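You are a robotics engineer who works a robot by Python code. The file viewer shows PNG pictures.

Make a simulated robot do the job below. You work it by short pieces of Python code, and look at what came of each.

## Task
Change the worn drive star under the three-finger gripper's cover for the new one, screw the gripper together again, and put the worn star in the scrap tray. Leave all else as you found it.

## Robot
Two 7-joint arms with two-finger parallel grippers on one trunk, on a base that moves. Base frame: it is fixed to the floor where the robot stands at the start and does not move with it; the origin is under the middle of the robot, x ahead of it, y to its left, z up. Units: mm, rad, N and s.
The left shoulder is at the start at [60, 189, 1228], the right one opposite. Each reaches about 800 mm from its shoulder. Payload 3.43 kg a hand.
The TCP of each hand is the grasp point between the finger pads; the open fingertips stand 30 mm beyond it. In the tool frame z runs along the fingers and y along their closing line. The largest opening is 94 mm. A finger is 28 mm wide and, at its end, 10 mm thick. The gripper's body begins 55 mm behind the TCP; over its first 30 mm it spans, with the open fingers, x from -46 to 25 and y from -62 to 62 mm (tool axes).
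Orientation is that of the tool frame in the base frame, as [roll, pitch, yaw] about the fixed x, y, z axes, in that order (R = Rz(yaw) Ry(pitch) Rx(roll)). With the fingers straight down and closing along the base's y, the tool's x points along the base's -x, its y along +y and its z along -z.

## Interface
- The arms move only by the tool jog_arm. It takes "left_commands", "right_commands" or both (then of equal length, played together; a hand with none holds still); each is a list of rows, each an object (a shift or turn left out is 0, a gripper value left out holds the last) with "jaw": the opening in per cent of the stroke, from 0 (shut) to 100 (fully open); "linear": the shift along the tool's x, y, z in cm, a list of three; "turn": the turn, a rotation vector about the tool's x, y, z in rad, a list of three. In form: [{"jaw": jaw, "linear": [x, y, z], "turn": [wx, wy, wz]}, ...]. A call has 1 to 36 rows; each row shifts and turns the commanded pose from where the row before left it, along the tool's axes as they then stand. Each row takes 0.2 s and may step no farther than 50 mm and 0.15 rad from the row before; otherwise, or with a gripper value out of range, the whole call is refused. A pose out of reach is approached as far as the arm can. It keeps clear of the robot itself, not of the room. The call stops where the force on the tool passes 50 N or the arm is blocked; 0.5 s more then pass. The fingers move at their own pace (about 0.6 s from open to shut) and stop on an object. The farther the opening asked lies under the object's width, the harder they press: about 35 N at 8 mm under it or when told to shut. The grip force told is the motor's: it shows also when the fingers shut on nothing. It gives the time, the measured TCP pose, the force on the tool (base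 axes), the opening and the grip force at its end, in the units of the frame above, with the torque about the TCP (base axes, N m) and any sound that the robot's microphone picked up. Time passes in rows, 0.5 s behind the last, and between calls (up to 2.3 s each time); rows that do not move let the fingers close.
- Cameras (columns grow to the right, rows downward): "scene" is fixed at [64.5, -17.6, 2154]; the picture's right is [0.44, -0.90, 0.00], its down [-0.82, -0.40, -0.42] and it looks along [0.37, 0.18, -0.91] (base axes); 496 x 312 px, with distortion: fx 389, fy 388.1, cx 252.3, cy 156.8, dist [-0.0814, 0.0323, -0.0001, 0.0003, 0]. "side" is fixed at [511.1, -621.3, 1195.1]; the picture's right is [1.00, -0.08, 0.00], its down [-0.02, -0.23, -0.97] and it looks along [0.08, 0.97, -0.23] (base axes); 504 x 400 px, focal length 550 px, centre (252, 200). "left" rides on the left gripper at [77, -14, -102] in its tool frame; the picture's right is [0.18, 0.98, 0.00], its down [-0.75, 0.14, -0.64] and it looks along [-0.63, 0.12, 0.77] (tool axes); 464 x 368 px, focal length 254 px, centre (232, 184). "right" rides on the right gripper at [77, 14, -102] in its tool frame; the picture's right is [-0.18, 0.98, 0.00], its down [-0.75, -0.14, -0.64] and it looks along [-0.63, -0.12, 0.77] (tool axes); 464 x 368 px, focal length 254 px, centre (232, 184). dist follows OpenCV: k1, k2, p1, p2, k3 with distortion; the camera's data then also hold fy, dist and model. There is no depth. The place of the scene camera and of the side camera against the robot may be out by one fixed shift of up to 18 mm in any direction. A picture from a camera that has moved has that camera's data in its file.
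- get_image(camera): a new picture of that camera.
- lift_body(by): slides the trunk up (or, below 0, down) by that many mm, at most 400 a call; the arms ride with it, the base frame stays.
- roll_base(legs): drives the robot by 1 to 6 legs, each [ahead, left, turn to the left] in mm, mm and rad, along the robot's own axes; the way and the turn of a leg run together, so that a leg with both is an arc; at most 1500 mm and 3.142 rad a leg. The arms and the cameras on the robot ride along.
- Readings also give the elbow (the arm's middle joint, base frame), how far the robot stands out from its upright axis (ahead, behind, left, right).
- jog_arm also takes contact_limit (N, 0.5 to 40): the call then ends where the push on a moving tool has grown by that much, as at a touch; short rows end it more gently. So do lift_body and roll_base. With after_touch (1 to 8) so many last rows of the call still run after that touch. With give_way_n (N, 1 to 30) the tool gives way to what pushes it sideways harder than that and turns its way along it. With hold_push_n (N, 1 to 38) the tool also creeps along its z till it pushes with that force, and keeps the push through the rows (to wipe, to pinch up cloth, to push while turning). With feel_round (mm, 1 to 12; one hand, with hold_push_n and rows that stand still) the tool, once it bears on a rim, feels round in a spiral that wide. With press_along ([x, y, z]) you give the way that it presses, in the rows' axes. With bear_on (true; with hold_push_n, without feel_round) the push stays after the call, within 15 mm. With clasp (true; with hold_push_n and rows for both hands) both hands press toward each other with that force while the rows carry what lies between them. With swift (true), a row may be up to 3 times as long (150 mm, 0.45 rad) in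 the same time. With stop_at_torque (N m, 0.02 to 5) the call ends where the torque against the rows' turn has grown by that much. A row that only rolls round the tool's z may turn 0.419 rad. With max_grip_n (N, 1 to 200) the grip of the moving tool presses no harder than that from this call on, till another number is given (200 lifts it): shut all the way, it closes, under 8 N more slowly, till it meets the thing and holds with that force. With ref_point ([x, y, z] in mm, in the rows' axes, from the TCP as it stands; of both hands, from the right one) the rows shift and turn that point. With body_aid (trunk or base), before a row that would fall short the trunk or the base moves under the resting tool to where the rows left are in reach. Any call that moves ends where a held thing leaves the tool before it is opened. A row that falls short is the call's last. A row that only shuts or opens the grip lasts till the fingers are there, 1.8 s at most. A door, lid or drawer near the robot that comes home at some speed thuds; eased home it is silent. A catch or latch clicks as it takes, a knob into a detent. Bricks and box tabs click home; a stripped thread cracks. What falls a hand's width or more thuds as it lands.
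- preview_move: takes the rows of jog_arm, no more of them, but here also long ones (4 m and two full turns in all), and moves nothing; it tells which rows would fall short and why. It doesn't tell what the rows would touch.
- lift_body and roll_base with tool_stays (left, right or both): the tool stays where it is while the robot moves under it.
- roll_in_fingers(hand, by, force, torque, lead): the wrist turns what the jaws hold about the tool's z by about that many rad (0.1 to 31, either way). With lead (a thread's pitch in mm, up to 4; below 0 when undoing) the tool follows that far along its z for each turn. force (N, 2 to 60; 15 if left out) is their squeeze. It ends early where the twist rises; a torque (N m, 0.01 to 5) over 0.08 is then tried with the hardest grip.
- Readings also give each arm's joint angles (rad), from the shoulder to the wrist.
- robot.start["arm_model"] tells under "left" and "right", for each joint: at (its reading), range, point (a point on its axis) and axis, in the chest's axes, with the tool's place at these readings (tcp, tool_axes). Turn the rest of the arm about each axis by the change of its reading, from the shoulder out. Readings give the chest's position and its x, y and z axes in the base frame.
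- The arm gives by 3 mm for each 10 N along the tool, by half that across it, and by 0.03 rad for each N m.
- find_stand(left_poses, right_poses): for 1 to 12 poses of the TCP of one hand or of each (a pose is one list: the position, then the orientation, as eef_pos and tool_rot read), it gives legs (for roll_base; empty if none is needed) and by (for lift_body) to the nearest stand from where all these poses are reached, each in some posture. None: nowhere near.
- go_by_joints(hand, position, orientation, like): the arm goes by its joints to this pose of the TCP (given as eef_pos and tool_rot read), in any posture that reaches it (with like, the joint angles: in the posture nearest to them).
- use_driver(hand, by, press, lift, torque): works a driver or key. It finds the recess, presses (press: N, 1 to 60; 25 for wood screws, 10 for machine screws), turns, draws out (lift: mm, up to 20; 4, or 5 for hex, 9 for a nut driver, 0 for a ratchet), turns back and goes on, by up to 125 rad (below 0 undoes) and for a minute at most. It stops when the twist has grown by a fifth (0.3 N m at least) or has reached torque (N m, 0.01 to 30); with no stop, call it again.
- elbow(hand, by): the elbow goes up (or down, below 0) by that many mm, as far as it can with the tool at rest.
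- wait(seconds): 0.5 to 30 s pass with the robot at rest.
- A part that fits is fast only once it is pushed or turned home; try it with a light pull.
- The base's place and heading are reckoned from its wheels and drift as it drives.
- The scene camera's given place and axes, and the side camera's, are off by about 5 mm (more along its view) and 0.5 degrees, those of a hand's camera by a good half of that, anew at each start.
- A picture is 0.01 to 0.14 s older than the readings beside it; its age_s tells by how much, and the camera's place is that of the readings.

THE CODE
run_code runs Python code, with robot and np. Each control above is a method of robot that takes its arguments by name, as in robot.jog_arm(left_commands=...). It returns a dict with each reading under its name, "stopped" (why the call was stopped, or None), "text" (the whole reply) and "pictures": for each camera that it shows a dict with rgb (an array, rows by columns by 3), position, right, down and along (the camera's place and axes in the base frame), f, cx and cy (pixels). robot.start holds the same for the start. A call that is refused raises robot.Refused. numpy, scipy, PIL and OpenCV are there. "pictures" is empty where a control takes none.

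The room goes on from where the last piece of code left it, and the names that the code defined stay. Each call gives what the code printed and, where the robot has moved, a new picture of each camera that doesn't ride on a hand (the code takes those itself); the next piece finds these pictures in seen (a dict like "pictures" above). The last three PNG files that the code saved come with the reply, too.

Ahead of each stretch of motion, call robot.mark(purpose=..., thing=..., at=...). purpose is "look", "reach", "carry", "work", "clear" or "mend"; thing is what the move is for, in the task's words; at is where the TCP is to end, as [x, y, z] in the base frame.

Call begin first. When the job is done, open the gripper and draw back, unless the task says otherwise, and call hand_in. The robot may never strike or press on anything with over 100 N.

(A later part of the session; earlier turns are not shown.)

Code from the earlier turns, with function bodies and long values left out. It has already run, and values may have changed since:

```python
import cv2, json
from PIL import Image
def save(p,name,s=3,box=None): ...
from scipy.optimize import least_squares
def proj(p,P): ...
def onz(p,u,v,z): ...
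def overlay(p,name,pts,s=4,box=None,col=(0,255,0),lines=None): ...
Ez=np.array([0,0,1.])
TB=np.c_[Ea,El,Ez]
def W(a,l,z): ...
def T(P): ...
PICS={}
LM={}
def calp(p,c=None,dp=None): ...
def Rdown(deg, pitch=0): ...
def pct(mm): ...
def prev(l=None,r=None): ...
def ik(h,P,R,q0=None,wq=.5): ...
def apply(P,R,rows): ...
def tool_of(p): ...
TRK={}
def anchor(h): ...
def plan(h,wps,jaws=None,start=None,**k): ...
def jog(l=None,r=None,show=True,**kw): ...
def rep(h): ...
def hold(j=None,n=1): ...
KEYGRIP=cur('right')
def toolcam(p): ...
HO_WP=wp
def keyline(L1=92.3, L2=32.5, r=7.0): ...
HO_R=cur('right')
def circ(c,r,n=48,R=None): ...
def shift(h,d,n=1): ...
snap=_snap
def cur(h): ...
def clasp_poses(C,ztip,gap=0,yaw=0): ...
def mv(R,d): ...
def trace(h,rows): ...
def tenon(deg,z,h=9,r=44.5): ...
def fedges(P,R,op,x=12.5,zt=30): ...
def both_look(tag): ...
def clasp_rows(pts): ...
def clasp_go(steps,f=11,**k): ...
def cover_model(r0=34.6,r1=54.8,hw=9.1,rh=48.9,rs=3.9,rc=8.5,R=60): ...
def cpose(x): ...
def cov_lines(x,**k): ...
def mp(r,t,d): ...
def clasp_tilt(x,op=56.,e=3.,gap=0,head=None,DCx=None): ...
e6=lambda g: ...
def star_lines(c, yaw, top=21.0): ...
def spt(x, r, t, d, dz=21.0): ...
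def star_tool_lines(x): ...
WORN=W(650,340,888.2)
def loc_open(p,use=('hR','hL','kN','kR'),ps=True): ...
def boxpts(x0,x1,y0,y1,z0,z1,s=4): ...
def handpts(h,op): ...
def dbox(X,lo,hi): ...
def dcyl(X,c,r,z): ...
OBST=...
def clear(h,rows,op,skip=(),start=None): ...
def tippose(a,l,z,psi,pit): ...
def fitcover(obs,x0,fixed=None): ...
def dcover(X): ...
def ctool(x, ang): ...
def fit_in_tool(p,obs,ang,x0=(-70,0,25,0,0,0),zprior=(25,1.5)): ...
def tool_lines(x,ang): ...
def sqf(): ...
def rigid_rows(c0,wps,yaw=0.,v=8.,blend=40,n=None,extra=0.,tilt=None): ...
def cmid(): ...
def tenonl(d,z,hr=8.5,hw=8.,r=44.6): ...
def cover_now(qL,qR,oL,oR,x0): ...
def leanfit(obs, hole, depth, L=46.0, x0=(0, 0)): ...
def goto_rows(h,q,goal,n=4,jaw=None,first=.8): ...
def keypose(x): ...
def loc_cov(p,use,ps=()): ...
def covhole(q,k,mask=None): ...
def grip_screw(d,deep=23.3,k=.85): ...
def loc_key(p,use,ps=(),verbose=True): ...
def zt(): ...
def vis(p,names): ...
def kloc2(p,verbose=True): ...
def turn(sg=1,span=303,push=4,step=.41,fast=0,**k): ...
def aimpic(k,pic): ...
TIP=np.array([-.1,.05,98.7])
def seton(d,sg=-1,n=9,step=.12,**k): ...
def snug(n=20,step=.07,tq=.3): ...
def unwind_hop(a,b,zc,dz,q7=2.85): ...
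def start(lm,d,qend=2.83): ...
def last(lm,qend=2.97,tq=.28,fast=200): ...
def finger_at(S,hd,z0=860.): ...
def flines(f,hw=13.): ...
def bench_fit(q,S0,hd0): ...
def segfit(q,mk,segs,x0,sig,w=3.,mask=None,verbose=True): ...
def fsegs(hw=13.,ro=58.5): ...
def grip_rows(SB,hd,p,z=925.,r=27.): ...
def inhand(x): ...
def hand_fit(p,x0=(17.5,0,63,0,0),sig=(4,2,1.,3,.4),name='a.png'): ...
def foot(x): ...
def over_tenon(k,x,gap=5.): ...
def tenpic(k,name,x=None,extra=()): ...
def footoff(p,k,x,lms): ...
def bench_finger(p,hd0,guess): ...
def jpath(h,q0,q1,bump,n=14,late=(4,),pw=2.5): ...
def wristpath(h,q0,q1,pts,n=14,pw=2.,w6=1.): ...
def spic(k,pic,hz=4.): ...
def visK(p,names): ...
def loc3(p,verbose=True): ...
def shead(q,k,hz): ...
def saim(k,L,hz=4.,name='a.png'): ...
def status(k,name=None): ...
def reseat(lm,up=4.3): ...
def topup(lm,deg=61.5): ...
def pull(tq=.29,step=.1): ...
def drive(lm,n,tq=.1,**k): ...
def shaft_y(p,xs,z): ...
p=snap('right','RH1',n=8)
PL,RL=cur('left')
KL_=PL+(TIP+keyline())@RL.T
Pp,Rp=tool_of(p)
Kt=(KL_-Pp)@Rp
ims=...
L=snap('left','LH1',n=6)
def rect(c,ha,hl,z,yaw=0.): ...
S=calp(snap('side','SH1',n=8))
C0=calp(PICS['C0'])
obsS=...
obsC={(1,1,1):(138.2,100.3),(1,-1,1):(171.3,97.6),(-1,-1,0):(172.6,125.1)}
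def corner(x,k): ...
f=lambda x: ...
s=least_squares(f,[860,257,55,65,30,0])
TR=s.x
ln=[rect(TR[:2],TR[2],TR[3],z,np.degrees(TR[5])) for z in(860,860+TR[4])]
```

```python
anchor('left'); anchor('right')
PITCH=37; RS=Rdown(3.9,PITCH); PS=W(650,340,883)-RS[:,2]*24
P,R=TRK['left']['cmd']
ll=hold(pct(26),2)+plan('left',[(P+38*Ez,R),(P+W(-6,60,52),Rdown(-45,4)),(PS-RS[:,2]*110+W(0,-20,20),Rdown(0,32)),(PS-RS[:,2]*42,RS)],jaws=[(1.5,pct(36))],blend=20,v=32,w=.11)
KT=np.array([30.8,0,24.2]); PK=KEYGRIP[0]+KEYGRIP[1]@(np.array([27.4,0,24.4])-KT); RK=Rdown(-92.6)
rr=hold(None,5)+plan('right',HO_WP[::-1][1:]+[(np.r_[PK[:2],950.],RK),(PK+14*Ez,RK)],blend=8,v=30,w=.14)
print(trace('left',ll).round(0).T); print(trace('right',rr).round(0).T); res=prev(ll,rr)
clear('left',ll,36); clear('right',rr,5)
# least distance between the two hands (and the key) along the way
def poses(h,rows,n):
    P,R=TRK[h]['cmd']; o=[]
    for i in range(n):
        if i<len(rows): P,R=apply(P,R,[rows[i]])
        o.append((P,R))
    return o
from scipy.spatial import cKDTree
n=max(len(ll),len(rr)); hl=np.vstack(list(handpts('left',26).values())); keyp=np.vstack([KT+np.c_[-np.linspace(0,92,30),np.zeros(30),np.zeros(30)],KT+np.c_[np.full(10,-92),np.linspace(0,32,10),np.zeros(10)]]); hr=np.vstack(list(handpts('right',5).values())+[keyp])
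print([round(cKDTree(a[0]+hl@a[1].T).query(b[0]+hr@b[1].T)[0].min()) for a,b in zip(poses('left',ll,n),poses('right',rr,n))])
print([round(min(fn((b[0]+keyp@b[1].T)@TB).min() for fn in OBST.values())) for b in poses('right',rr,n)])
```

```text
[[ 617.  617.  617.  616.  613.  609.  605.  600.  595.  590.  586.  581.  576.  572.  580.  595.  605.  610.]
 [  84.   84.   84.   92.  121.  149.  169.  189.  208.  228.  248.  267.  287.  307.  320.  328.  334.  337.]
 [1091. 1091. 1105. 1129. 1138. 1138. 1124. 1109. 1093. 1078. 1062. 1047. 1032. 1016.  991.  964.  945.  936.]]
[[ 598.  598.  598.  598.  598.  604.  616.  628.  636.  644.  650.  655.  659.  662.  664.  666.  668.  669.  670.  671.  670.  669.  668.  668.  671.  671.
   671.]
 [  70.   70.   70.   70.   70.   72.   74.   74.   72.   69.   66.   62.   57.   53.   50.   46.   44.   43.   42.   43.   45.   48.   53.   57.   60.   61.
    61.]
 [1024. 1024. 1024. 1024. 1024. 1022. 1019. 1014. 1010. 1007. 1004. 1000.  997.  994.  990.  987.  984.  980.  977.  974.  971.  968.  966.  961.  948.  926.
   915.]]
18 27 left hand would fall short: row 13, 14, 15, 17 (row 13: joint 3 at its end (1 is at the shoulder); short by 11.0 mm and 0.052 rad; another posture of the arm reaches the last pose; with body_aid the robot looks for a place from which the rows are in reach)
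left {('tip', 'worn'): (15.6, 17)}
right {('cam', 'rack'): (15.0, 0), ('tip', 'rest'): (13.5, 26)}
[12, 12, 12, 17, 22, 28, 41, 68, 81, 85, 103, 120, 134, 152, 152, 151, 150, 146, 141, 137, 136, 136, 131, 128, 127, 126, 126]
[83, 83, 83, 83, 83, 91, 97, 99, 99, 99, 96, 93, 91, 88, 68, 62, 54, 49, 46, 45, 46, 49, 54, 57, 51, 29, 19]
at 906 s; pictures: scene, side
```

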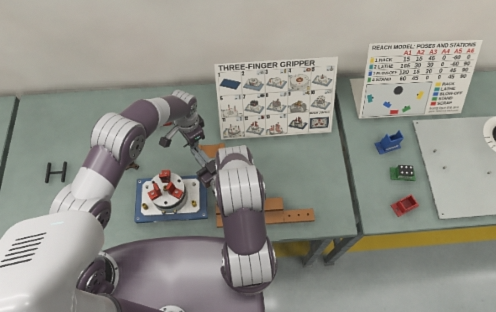

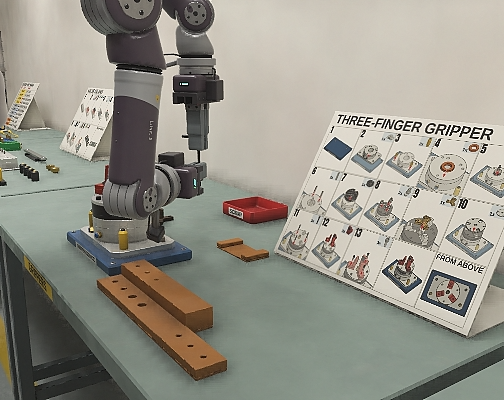

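```python
Pu=P+42*Ez; qu,e=ik('left',Pu,R); Ppre=PS-RS[:,2]*42
qp,e2=ik('left',Ppre,RS,[.07,.9,.9,1.25,0,-.55,0]); print(qu,e,qp,e2)
wp,qs=wristpath('left',qu,qp,[Pu,W(612,200,1110),W(596,300,1010),Ppre-RS[:,2]*25,Ppre],n=12); print(qs.round(2))
ll=hold(pct(26),2)+plan('left',[(Pu,R)]+wp,jaws=[(4,pct(36))],blend=14,v=32,w=.11)
print(trace('left',ll).round(0).T); res=prev(ll,rr); clear('left',ll,36)
n=max(len(ll),len(rr)); print([round(cKDTree(a[0]+hl@a[1].T).query(b[0]+hr@b[1].T)[0].min()) for a,b in zip(poses('left',ll,n),poses('right',rr,n))])
```

```text
[-0.51  0.67  0.35  1.27 -0.01  0.85 -0.47] 9.637563163958506e-05 [ 0.05  0.76  0.98  1.41  0.   -0.66  0.  ] 0.00038812546897919393
[[-0.45  0.59  0.41  1.37 -0.01  0.72 -0.43]
 [-0.4   0.52  0.46  1.46 -0.01  0.6  -0.39]
 [-0.34  0.46  0.51  1.54 -0.01  0.47 -0.35]
 [-0.27  0.41  0.56  1.61 -0.01  0.35 -0.31]
 [-0.23  0.41  0.62  1.64 -0.    0.22 -0.27]
 [-0.18  0.42  0.68  1.66 -0.    0.1  -0.23]
 [-0.13  0.43  0.74  1.66 -0.   -0.03 -0.19]
 [-0.08  0.46  0.79  1.66 -0.   -0.16 -0.16]
 [-0.03  0.5   0.85  1.64 -0.   -0.28 -0.12]
 [ 0.01  0.56  0.91  1.59  0.   -0.41 -0.08]
 [ 0.05  0.64  0.96  1.52  0.   -0.53 -0.04]
 [ 0.05  0.76  0.98  1.41  0.   -0.66  0.  ]]
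[[ 617.  617.  617.  616.  615.  614.  613.  612.  610.  606.  603.  599.  597.  596.  597.  605.  610.]
 [  84.   84.   84.   87.  115.  142.  168.  193.  215.  237.  257.  278.  299.  316.  332.  336.  337.]
 [1091. 1091. 1105. 1129. 1127. 1122. 1116. 1111. 1094. 1073. 1053. 1032. 1010.  986.  961.  944.  936.]]
17 27 every row is in reach
left {('tip', 'worn'): (15.6, 16)}
[12, 12, 12, 18, 11, 9, 33, 64, 85, 85, 102, 120, 134, 151, 161, 157, 152, 146, 141, 137, 136, 136, 131, 128, 127, 126, 126]
at 906 s; pictures: scene, side
```

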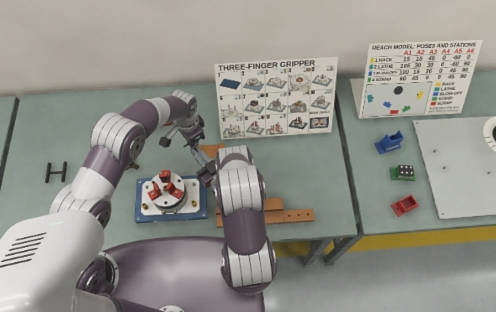

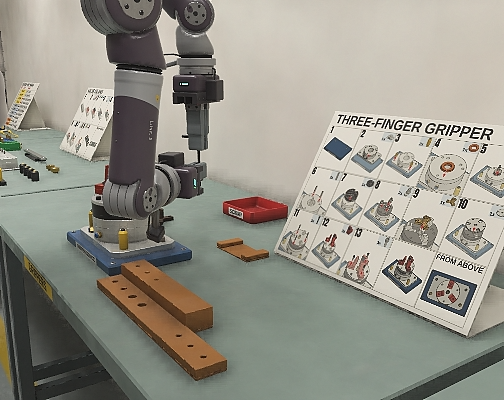

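```python
Pu=P+55*Ez; qu,e=ik('left',Pu,R)
wp,qs=wristpath('left',qu,qp,[Pu,W(612,190,1128),W(596,300,1012),Ppre-RS[:,2]*25,Ppre],n=12)
ll=hold(pct(26),2)+plan('left',[(Pu,R)]+wp,jaws=[(4,pct(36))],blend=14,v=33,w=.11)
res=prev(ll,rr); n=max(len(ll),len(rr)); dm=[round(cKDTree(a[0]+hl@a[1].T).query(b[0]+hr@b[1].T)[0].min()) for a,b in zip(poses('left',ll,n),poses('right',rr,n))]; print(dm)
assert 'every row' in res['text'] and min(dm)>=11
robot.mark(purpose='carry',thing='key back to its rest (right hand); left hand on to the worn star',at=PK.tolist())
r=jog(ll,rr)
p=snap('right','RK0',n=8); P,R=tool_of(p); KP=np.array([KT,KT+[-85,0,0],KT+[-92.3,7,0],KT+[-92.3,32.5,0]])
overlay(calp(p),'a.png',[LM['keyT'],LM['keyB'],LM['keyS']],3,(60,0,410,230),lines=[P+KP@R.T,rect((684,46.5),24,53.5,872.3)])
s=snap('side','SK0'); overlay(calp(s),'b.png',[LM['keyT'],LM['keyB'],LM['keyS']],10,(200,200,290,270),lines=[P+KP@R.T])
L=snap('left','LS0',n=8); overlay(calp(L),'c.png',[WORN],4,(140,0,340,200))
```

```text
17 27 every row is in reach
[12, 12, 12, 21, 27, 24, 37, 64, 88, 87, 101, 119, 133, 150, 161, 157, 152, 146, 141, 137, 136, 136, 131, 128, 127, 126, 126]
t 912.7 stopped: None {}
  left [609.88 336.24 936.11] tilt [603.  39.] psi 4.0 | -cmd [-0.2 -0.5  0.2] | F [0.6 0.3 0.5] M [-0.01 -0.02  0.  ] op 36.5 gf 0.1 q [0.044, 0.789, 0.988, 1.388, 0.012, -0.672, 0.003]
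  right [669.86  63.29 913.64] tilt [-4.  0.] psi -92.5 | -cmd [-0.5  1.3 -0.9] | F [0.4 0.3 0. ] M [0.01 0.03 0.02] op 4.6 gf 35.0 q [-0.257, 1.314, 0.269, 0.988, 0.003, 0.572, 1.88]
at 913 s; pictures: scene, side, a.png, b.png, c.png
```

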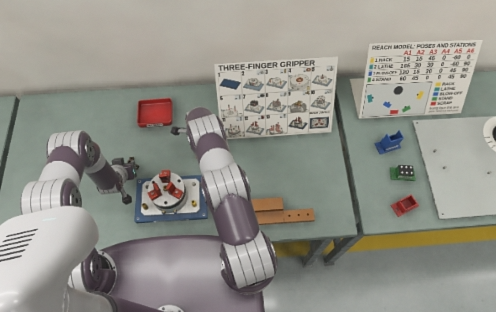

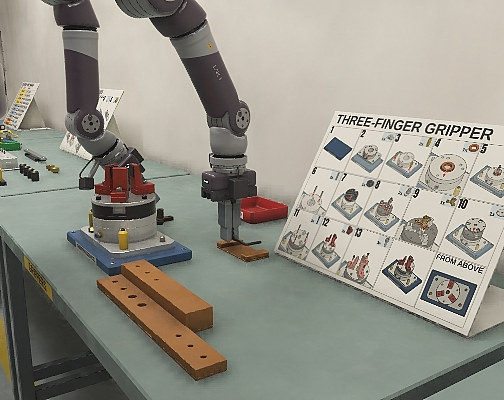

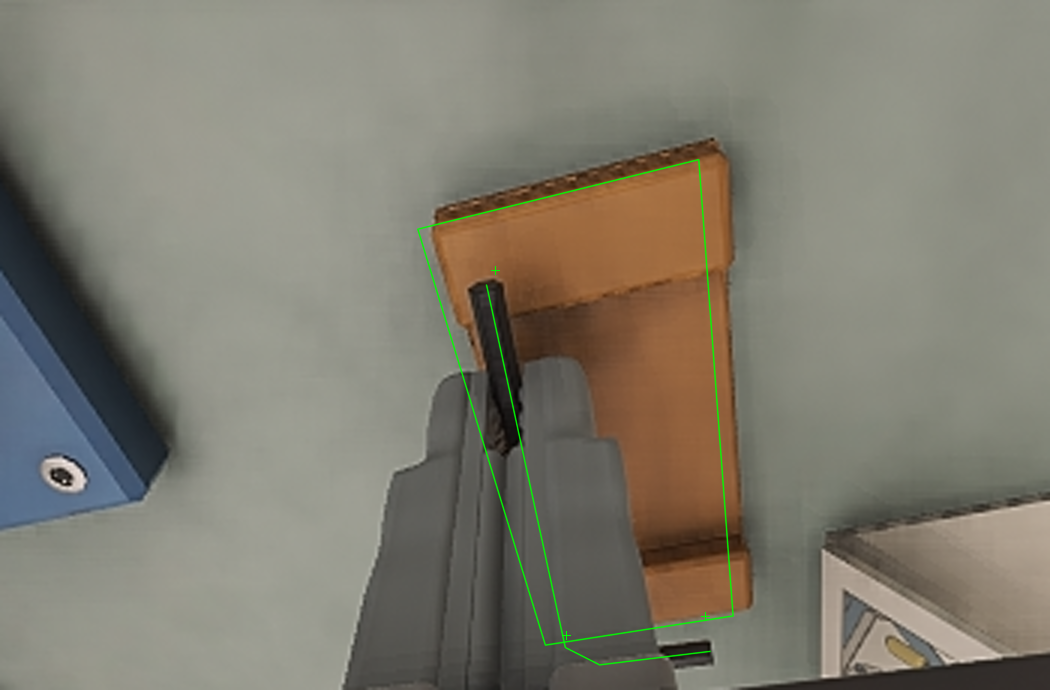

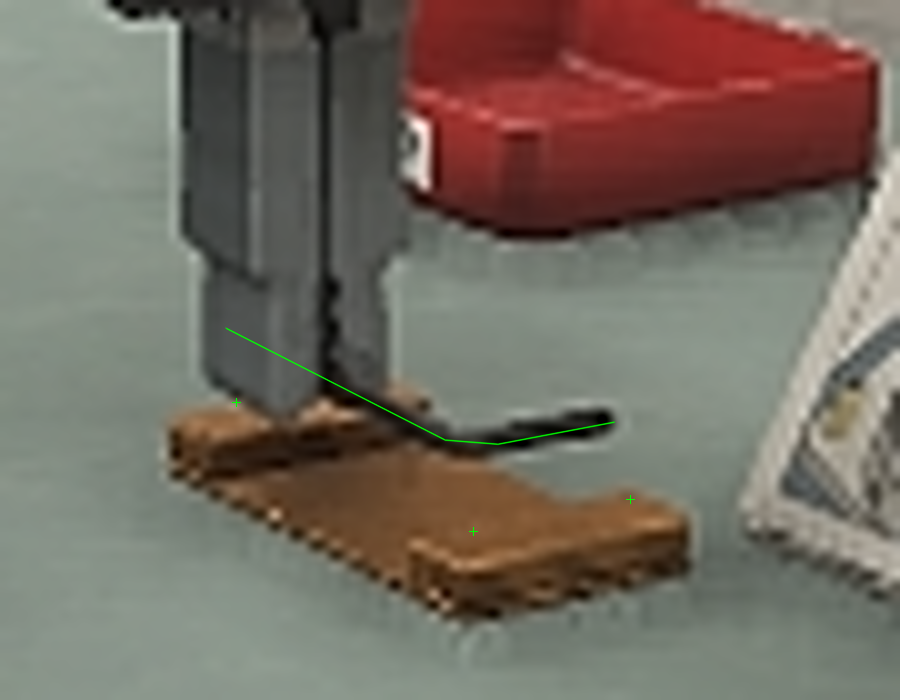

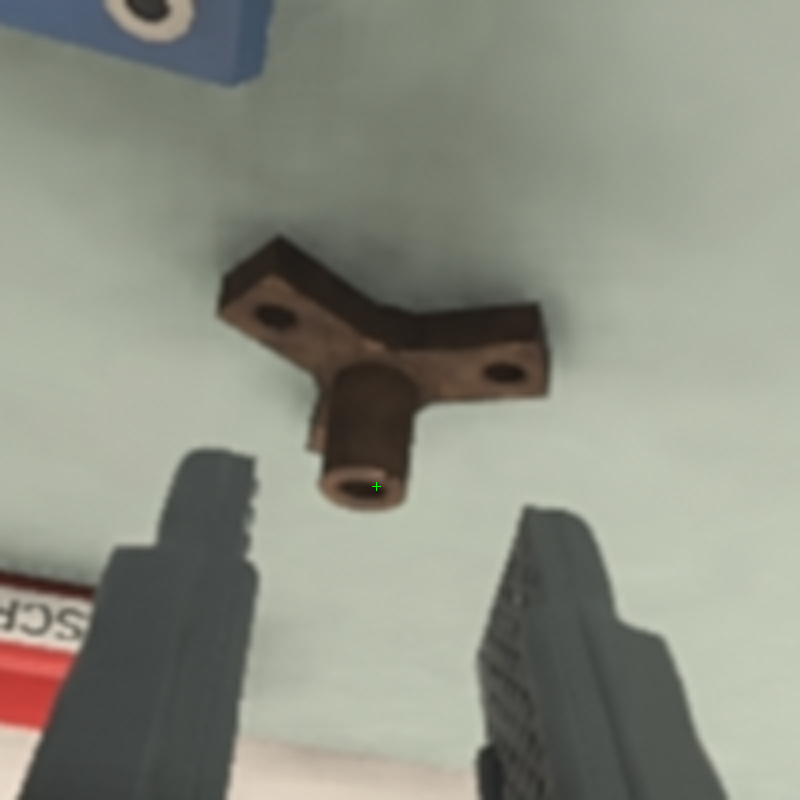

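```python
r=jog(None,shift('right',W(2.,-1.6,-7),2)+shift('right',W(0,0,-9),4),contact_limit=2.5)
p=snap('right','RK1',n=6); P,R=tool_of(p); print('key axis z',(P+KP@R.T)[:,2].round(1))
s=snap('side','SK1'); overlay(calp(s),'b.png',[LM['keyT'],LM['keyB'],LM['keyS']],10,(200,200,290,270))
L=snap('left','LS1',n=8); q=calp(L); Xs=onz(q,140+363/4,488/4,888.2); print(T(Xs))
for yaw in(20,):
    overlay(q,'c.png',[Xs],8,(185,50,290,140),lines=star_lines(Xs,yaw,20.2)+[circ(Xs-20.2*Ez,8)])
```

```text
t 914.3 stopped: None {}
  right [672.23  59.16 898.83] tilt [-5.  1.] psi -92.5 | -cmd [-0.1 -0.8  0.2] | F [-0.7  0.8 -0.1] M [ 0.03  0.03 -0.01] op 4.6 gf 34.8 q [-0.25, 1.381, 0.251, 0.93, 0.002, 0.583, 1.871]
key axis z [874.2 874.1 874.  873.9]
[651.75 337.85 888.2 ]
at 914 s; pictures: scene, side, b.png, c.png
```

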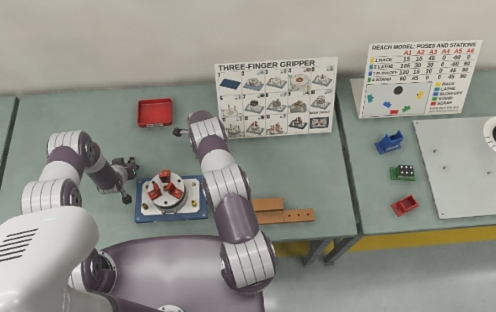

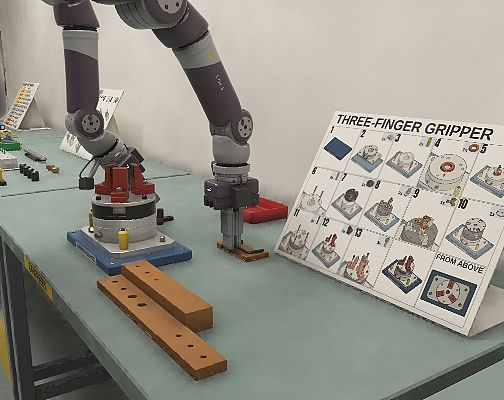

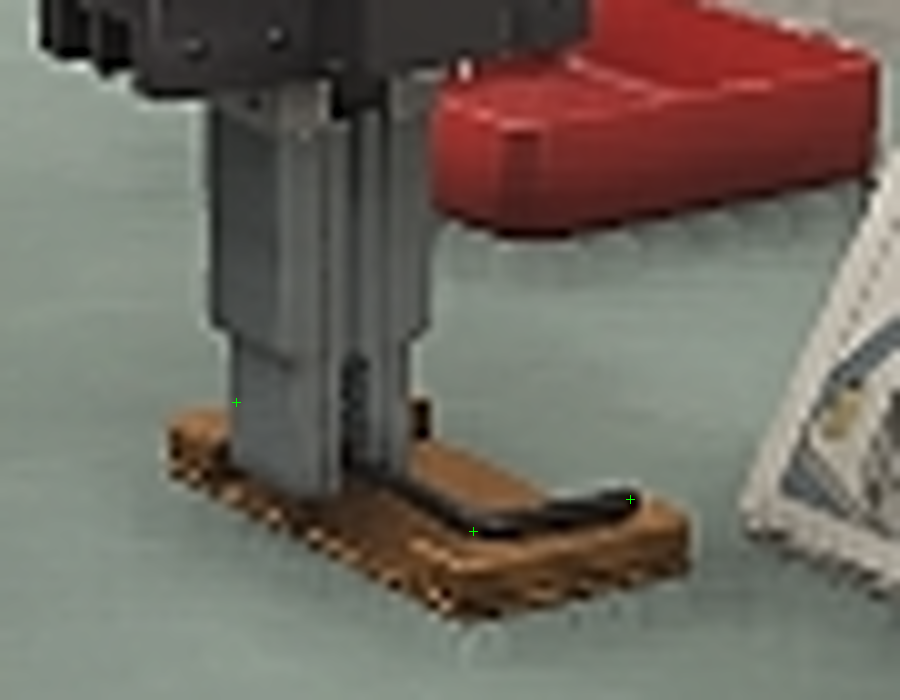

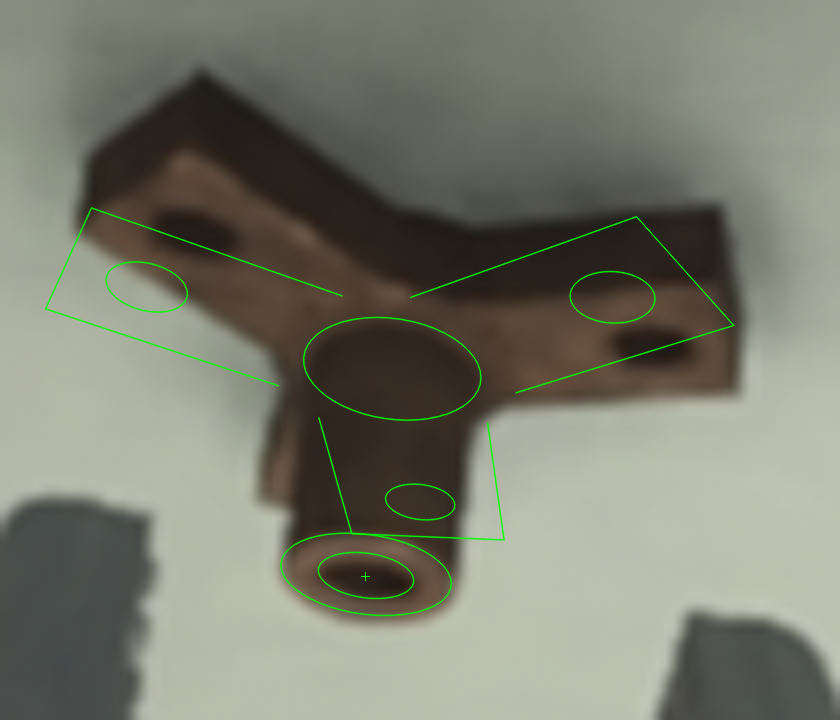

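```python
Xs=W(651.5,338.1,888.2)
PS=np.r_[Xs[:2],883.3]-RS[:,2]*24
Pp,Rp=tool_of(PICS['LS1']); Pc,Rc=cur('left')
ll=hold(None,2)+goto_rows('left',{'tool':(Pp,Rp)},(PS,RS),n=5)+hold(pct(24))+hold(0,3)
P,R=TRK['right']['cmd']
rr=[{'linear':[0,0,.08]},{'linear':[0,0,0],'jaw':pct(22)},{'linear':[0,0,0]}]+plan('right',[(P+50*Ez,R),(W(570,-45,1060),Rdown(-70))],jaws=[(1.2,100)],start=(P-.8*Ez,R),blend=22,v=36)
print(trace('left',ll).round(1).T); print(trace('right',rr).round(0).T); res=prev(ll,rr); clear('left',ll,30); clear('right',rr[4:],94,start=apply(P,R,rr[:4]))
assert 'every row' in res['text']
robot.mark(purpose='reach',thing='worn star (left hand); right hand lets go of the key and draws back',at=PS.tolist())
r=jog(ll,rr)
L=snap('left','LS2',n=6); save(L,'a.png',6,(170,60,300,190))
s=snap('side','SK2'); overlay(calp(s),'b.png',[LM['keyT'],LM['keyB'],LM['keyS']],10,(200,200,290,270))
```

```text
[[610.1 610.1 614.  620.5 626.9 633.3 636.5 636.5 636.5 636.5 636.5]
 [336.8 336.8 336.3 336.6 337.  337.5 337.7 337.7 337.7 337.7 337.7]
 [935.9 935.9 932.1 923.7 915.2 906.7 902.4 902.4 902.4 902.4 902.4]]
[[ 672.  672.  672.  672.  671.  659.  641.  624.  607.  589.  576.  570.]
 [  60.   60.   60.   60.   59.   46.   28.   10.   -7.  -25.  -39.  -45.]
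 [ 898.  898.  898.  912.  938.  963.  982. 1001. 1020. 1039. 1053. 1060.]]
11 12 every row is in reach
left {('tip', 'worn'): (-16.8, 10), ('finger', 'worn'): (1.0, 10), ('tip', 'bench'): (10.8, 10), ('cam', 'flange'): (15.6, 10)}
right {}
t 917.2 stopped: None {}
  left [637.39 337.82 904.24] tilt [602.  39.] psi 3.8 | -cmd [0.6 0.1 1.2] | F [-0.8 -0.4  0.3] M [ 0.01 -0.04 -0.01] op 15.4 gf 35.0 q [0.051, 0.955, 0.915, 1.225, 0.005, -0.6, 0.002]
  right [ 568.5   -44.58 1061.22] tilt [2. 9.] psi -70.1 | -cmd [-1.1  0.3  0.9] | F [-0.4  0.1  0.2] M [ 0.02  0.01 -0.03] op 93.4 gf 0.3 q [-0.044, 0.559, 0.503, 1.712, 0.019, 0.363, 1.258]
at 917 s; pictures: scene, side, a.png, b.png
```

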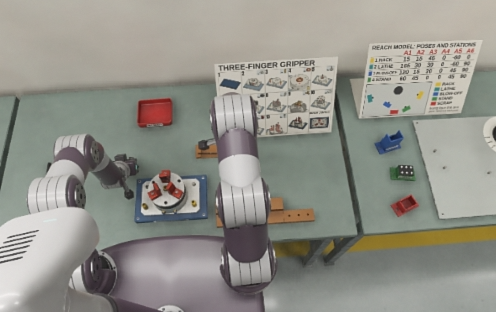

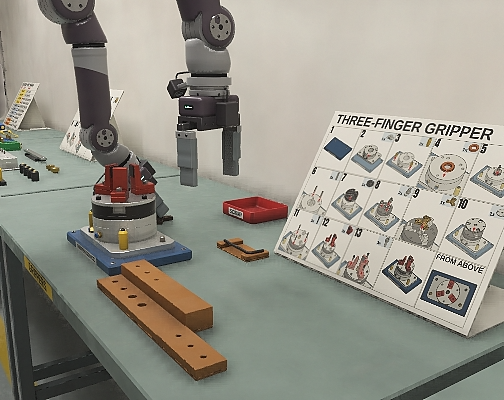

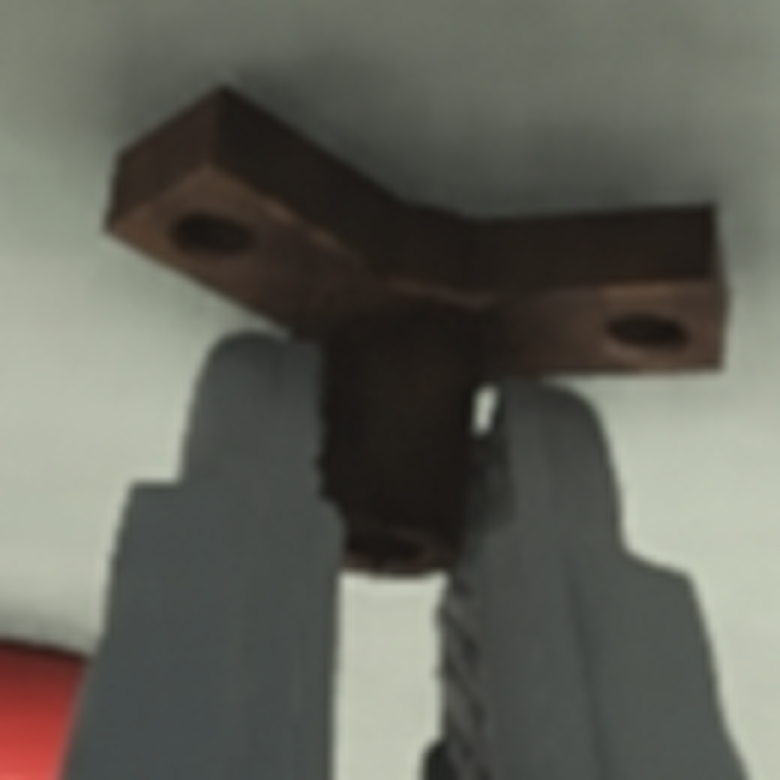

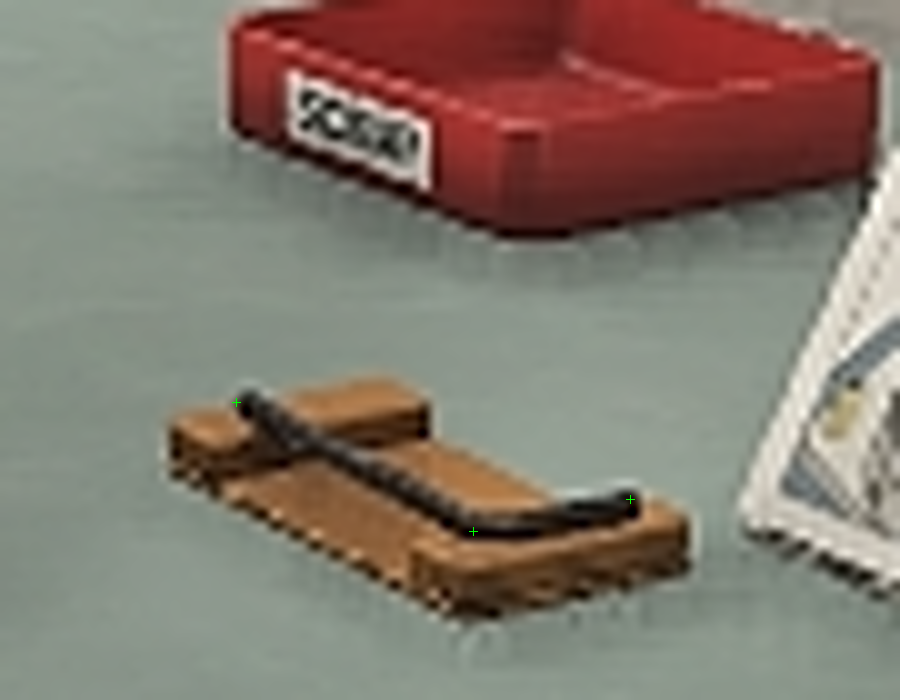

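```python
P,R=TRK['left']['cmd']; HUBT=R.T@(Xs-cur('left')[0]); print('hub top in tool',HUBT.round(1))
def starpose(a,l,zb):
    ph=np.degrees(np.arctan2(l-309,a-195)); Rr=Rdown(ph,PITCH); return (W(a,l,zb+28.2)-Rr@HUBT,Rr)
wps=[(P+30*Ez,R),starpose(730,308,910),starpose(852,262,912),starpose(853,262,872)]
ll=plan('left',wps,blend=14,v=30,w=.1); print(trace('left',ll).round(0).T); res=prev(ll,None)
OBST['tray']=lambda X:np.maximum(np.abs(np.maximum(np.abs(X[:,0]-TR[0])-TR[2]+2,np.abs(X[:,1]-TR[1])-TR[3]+2))-2,X[:,2]-890)
clear('left',ll,16,skip=('worn',))
sp=np.vstack([circ(W(0,0,0),31,24)]); print([round(OBST['tray']((sp+p_+R_@HUBT-28.2*Ez)@TB).min()) for p_,R_ in poses('left',ll,len(ll))])
if 'every row' in res['text']:
    robot.mark(purpose='carry',thing='worn star into the scrap tray',at=starpose(853,262,863)[0].tolist())
    r=jog(ll,None)
    L=snap('left','LS3',n=6); overlay(calp(L),'a.png',None,3,(60,0,410,230),lines=[rect(TR[:2],TR[2],TR[3],z,np.degrees(TR[5])) for z in(860,890)])
    s=snap('side','SK3'); save(s,'b.png',7,(180,140,310,240))
```

```text
hub top in tool [-1.6 -0.7 21.3]
[[637. 648. 675. 702. 729. 757. 785. 812. 837. 839. 839.]
 [338. 334. 324. 314. 304. 294. 283. 273. 264. 264. 264.]
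 [916. 936. 943. 950. 954. 955. 955. 956. 949. 927. 916.]]
11 0 every row is in reach
left {('tip', 'bench'): (18.1, 0), ('cam', 'flange'): (22.2, 0), ('tip', 'tray'): (20.3, 10), ('finger', 'tray'): (17.0, 10)}
[124, 113, 86, 59, 32, 21, 21, 22, 14, 12, 12]
t 920.1 stopped: None {}
  left [839.59 263.14 916.  ] tilt [601. -44.] psi -3.8 | -cmd [ 0.5 -0.4 -0.2] | F [-1.  -0.3 -1.4] M [ 0.02  0.02 -0.01] op 15.4 gf 34.9 q [-0.086, 1.689, -0.063, 0.789, -0.028, 0.077, 0.035]
at 920 s; pictures: scene, side, a.png, b.png
```

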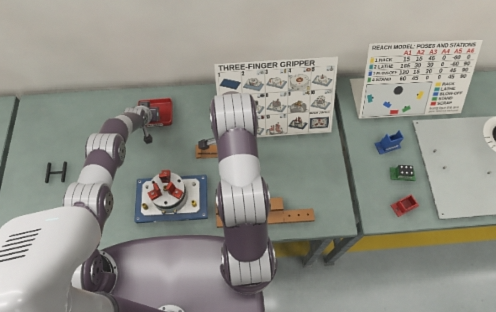

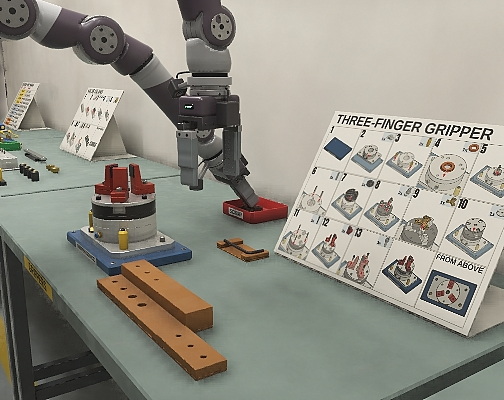

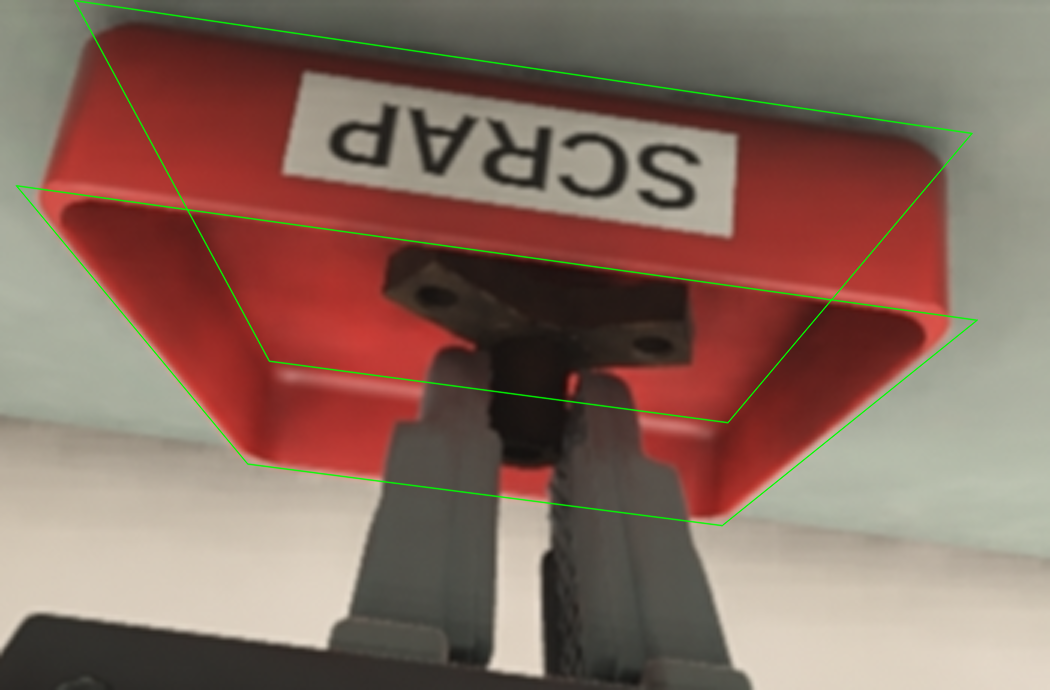

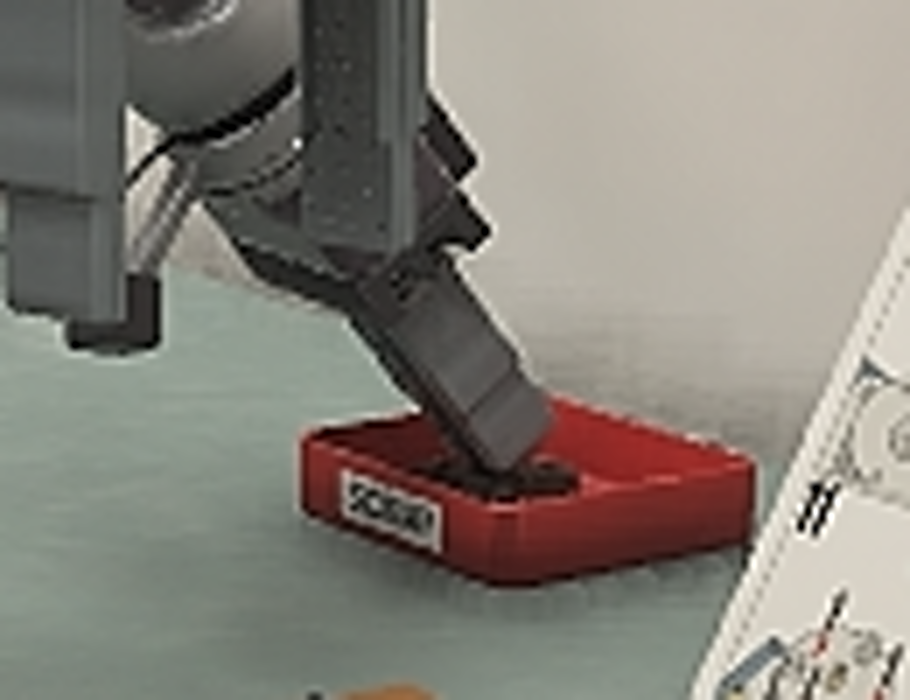

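```python
r=jog(shift('left',W(0,0,-12),5),None,contact_limit=3)
P,R=cur('left'); print('star underside z',(P+R@HUBT)[2]-28.2)
```

```text
t 921.6 stopped: stopped in row 5 (left hand): the force on the tool changed by as much as was asked; the commanded pose now lies on the row's line, as far along as the tool got {'stopped in row 5 (left hand)': "the force on the tool changed by as much as was asked; the commanded pose now lies on the row's line, as far along as the tool got"}
  left [840.01 265.42 909.42] tilt [601. -44.] psi -3.8 | -cmd [0. 0. 0.] | F [ 0.2  0.5 -1.4] M [-0.03 -0.01  0.02] op 15.4 gf 34.9 q [-0.084, 1.724, -0.07, 0.749, -0.01, 0.089, 0.016]
star underside z 865.2086705900001
at 922 s; pictures: scene, side
```

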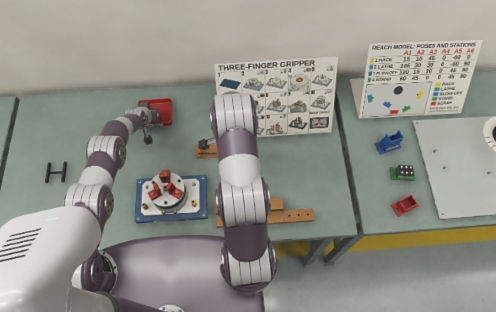

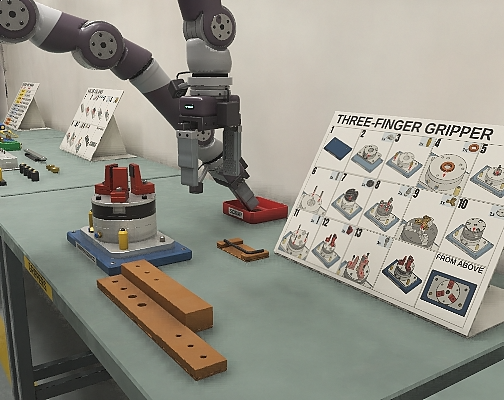

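```python
P,R=TRK['left']['cmd']
def radial(a,l,z,pitch): return (W(a,l,z),Rdown(np.degrees(np.arctan2(l-309,a-195)),pitch))
ll=hold(pct(36),2)+plan('left',[(P-R[:,2]*40+12*Ez,Rdown(-3.8,33)),radial(720,320,1020,14),radial(620,385,1085,0)],jaws=[(1.2,100)],blend=20,v=34,w=.1)
print(trace('left',ll).round(0).T); res=prev(ll,None); clear('left',ll[:5],36,skip=('worn',))
if 'every row' in res['text']:
    robot.mark(purpose='clear',thing='worn star in the scrap tray',at=W(620,385,1085).tolist())
    r=jog(ll,None)
    S=snap('side','SZ',n=10); C=snap('scene','CZ',n=10); L=snap('left','LZ',n=6)
    s0=robot.start['pictures']['side']['rgb']
    def crop(im,b,s): return cv2.resize(np.ascontiguousarray(im[b[1]:b[3],b[0]:b[2]]).clip(0,255).astype(np.uint8),None,fx=s,fy=s,interpolation=cv2.INTER_CUBIC)
    Image.fromarray(np.hstack([crop(s0,(60,150,200,280),6),crop(S['rgb'],(60,150,200,280),6)])).save('a.png')
    Image.fromarray(np.hstack([crop(robot.start['pictures']['scene']['rgb'],(110,85,340,235),3.5),crop(C['rgb'],(110,85,340,235),3.5)])).save('b.png')
    save(L,'c.png',2)
```

```text
[[ 840.  840.  833.  818.  795.  770.  745.  721.  696.  671.  647.  629.  620.]
 [ 265.  265.  266.  268.  279.  292.  306.  320.  336.  352.  367.  379.  385.]
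 [ 909.  909.  923.  947.  968.  985. 1002. 1019. 1036. 1052. 1067. 1079. 1085.]]
13 0 every row is in reach
left {('tip', 'bench'): (17.7, 0), ('tip', 'tray'): (17.1, 2), ('finger', 'tray'): (13.9, 1)}
t 924.9 stopped: None {}
  left [ 619.18  384.36 1086.46] tilt [ 0. -2.] psi 10.3 | -cmd [-0.4 -0.3  0.7] | F [-0.3  0.1 -0.6] M [-0.01 -0.02  0.01] op 94.1 gf 0.0 q [0.159, 0.792, 0.106, 1.7, 0.002, 0.543, 0.007]
at 925 s; pictures: scene, side, a.png, b.png, c.png
```

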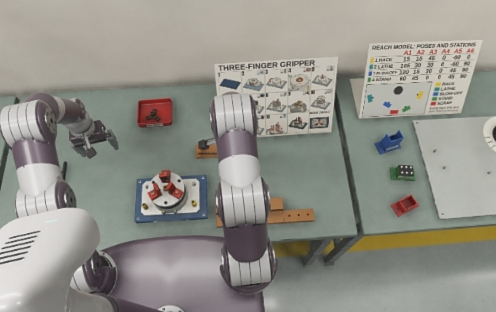

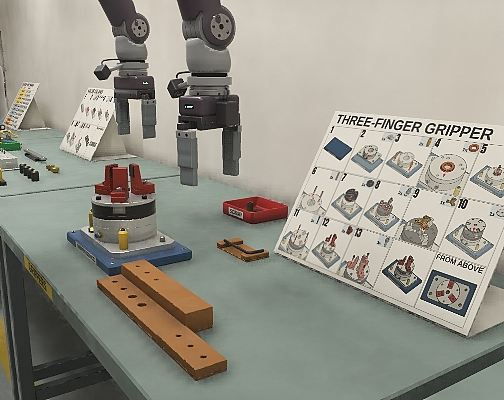

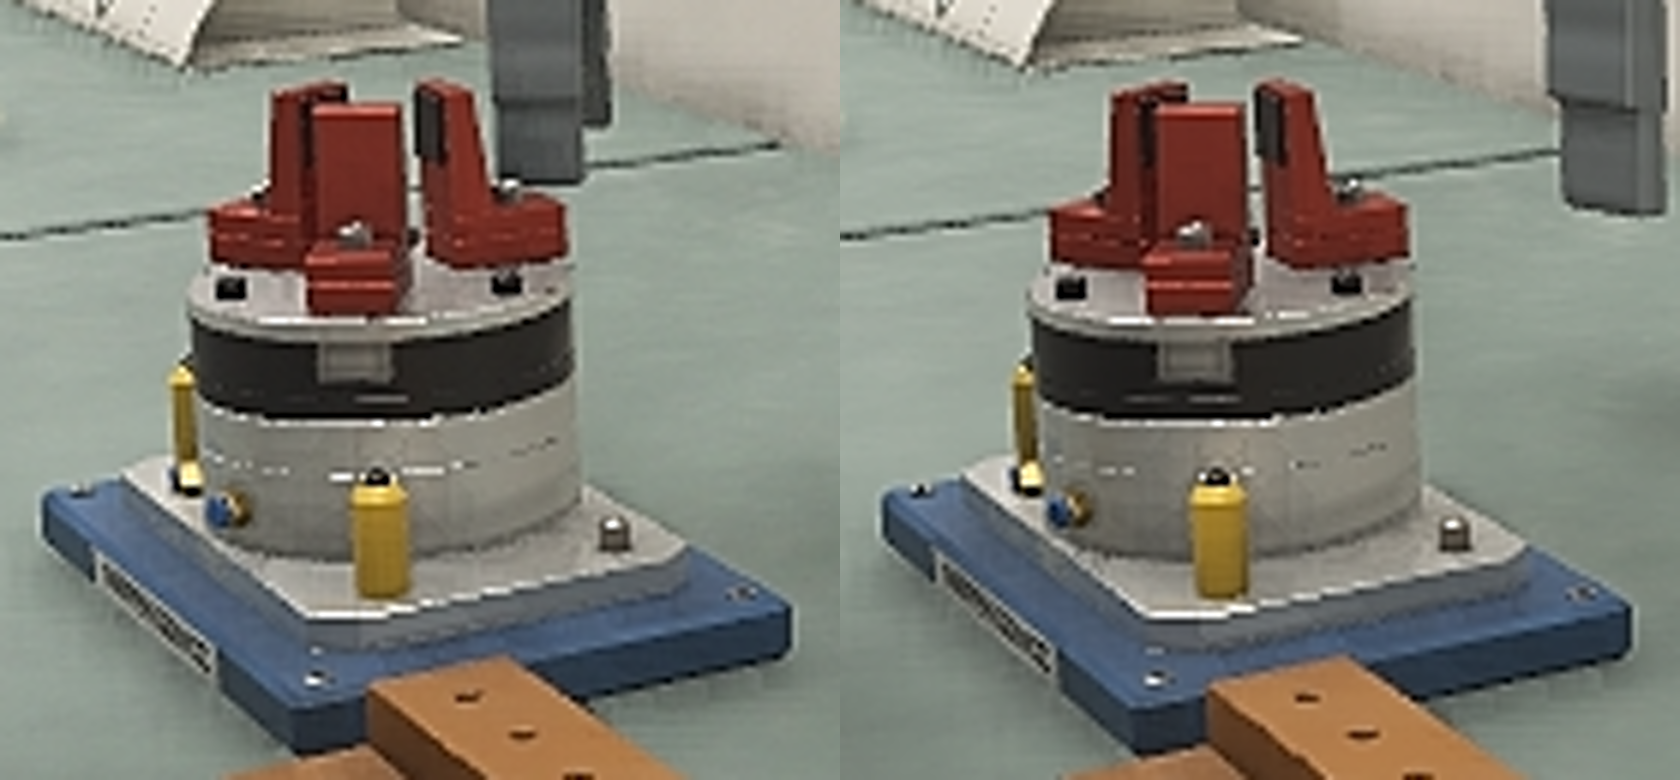

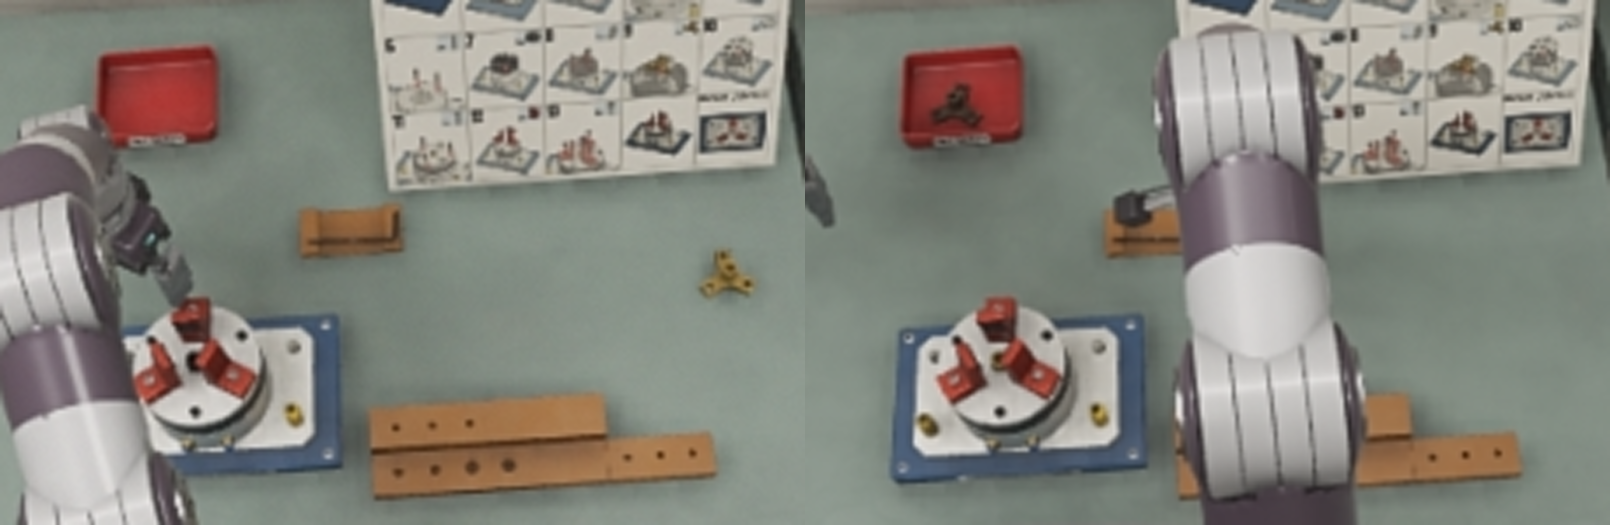

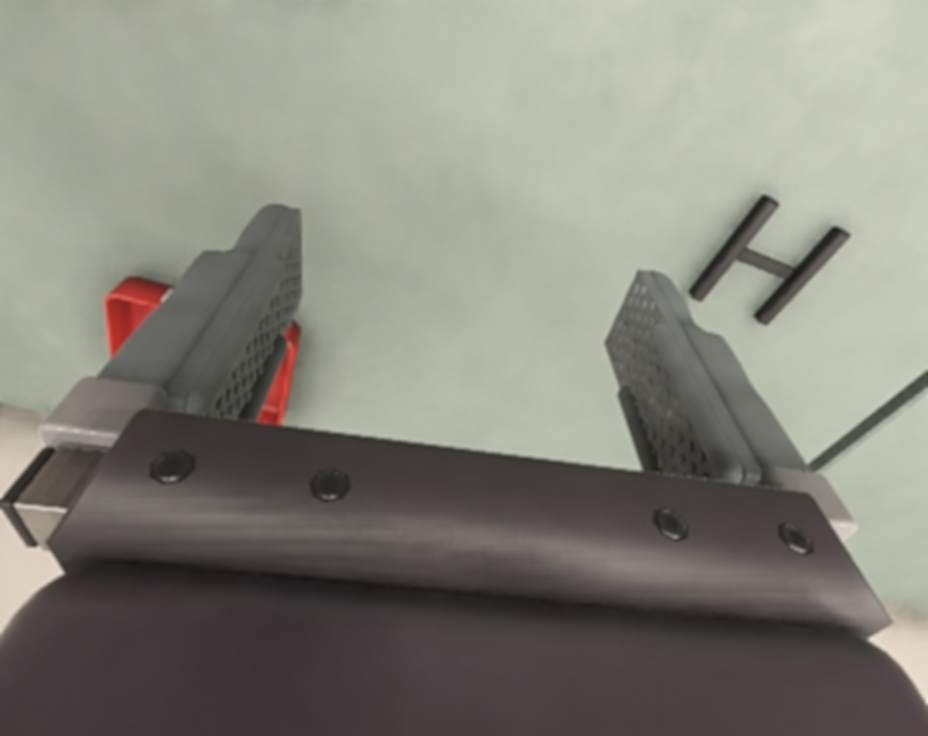

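Request:
hand_in()

```text
Handed in.
```

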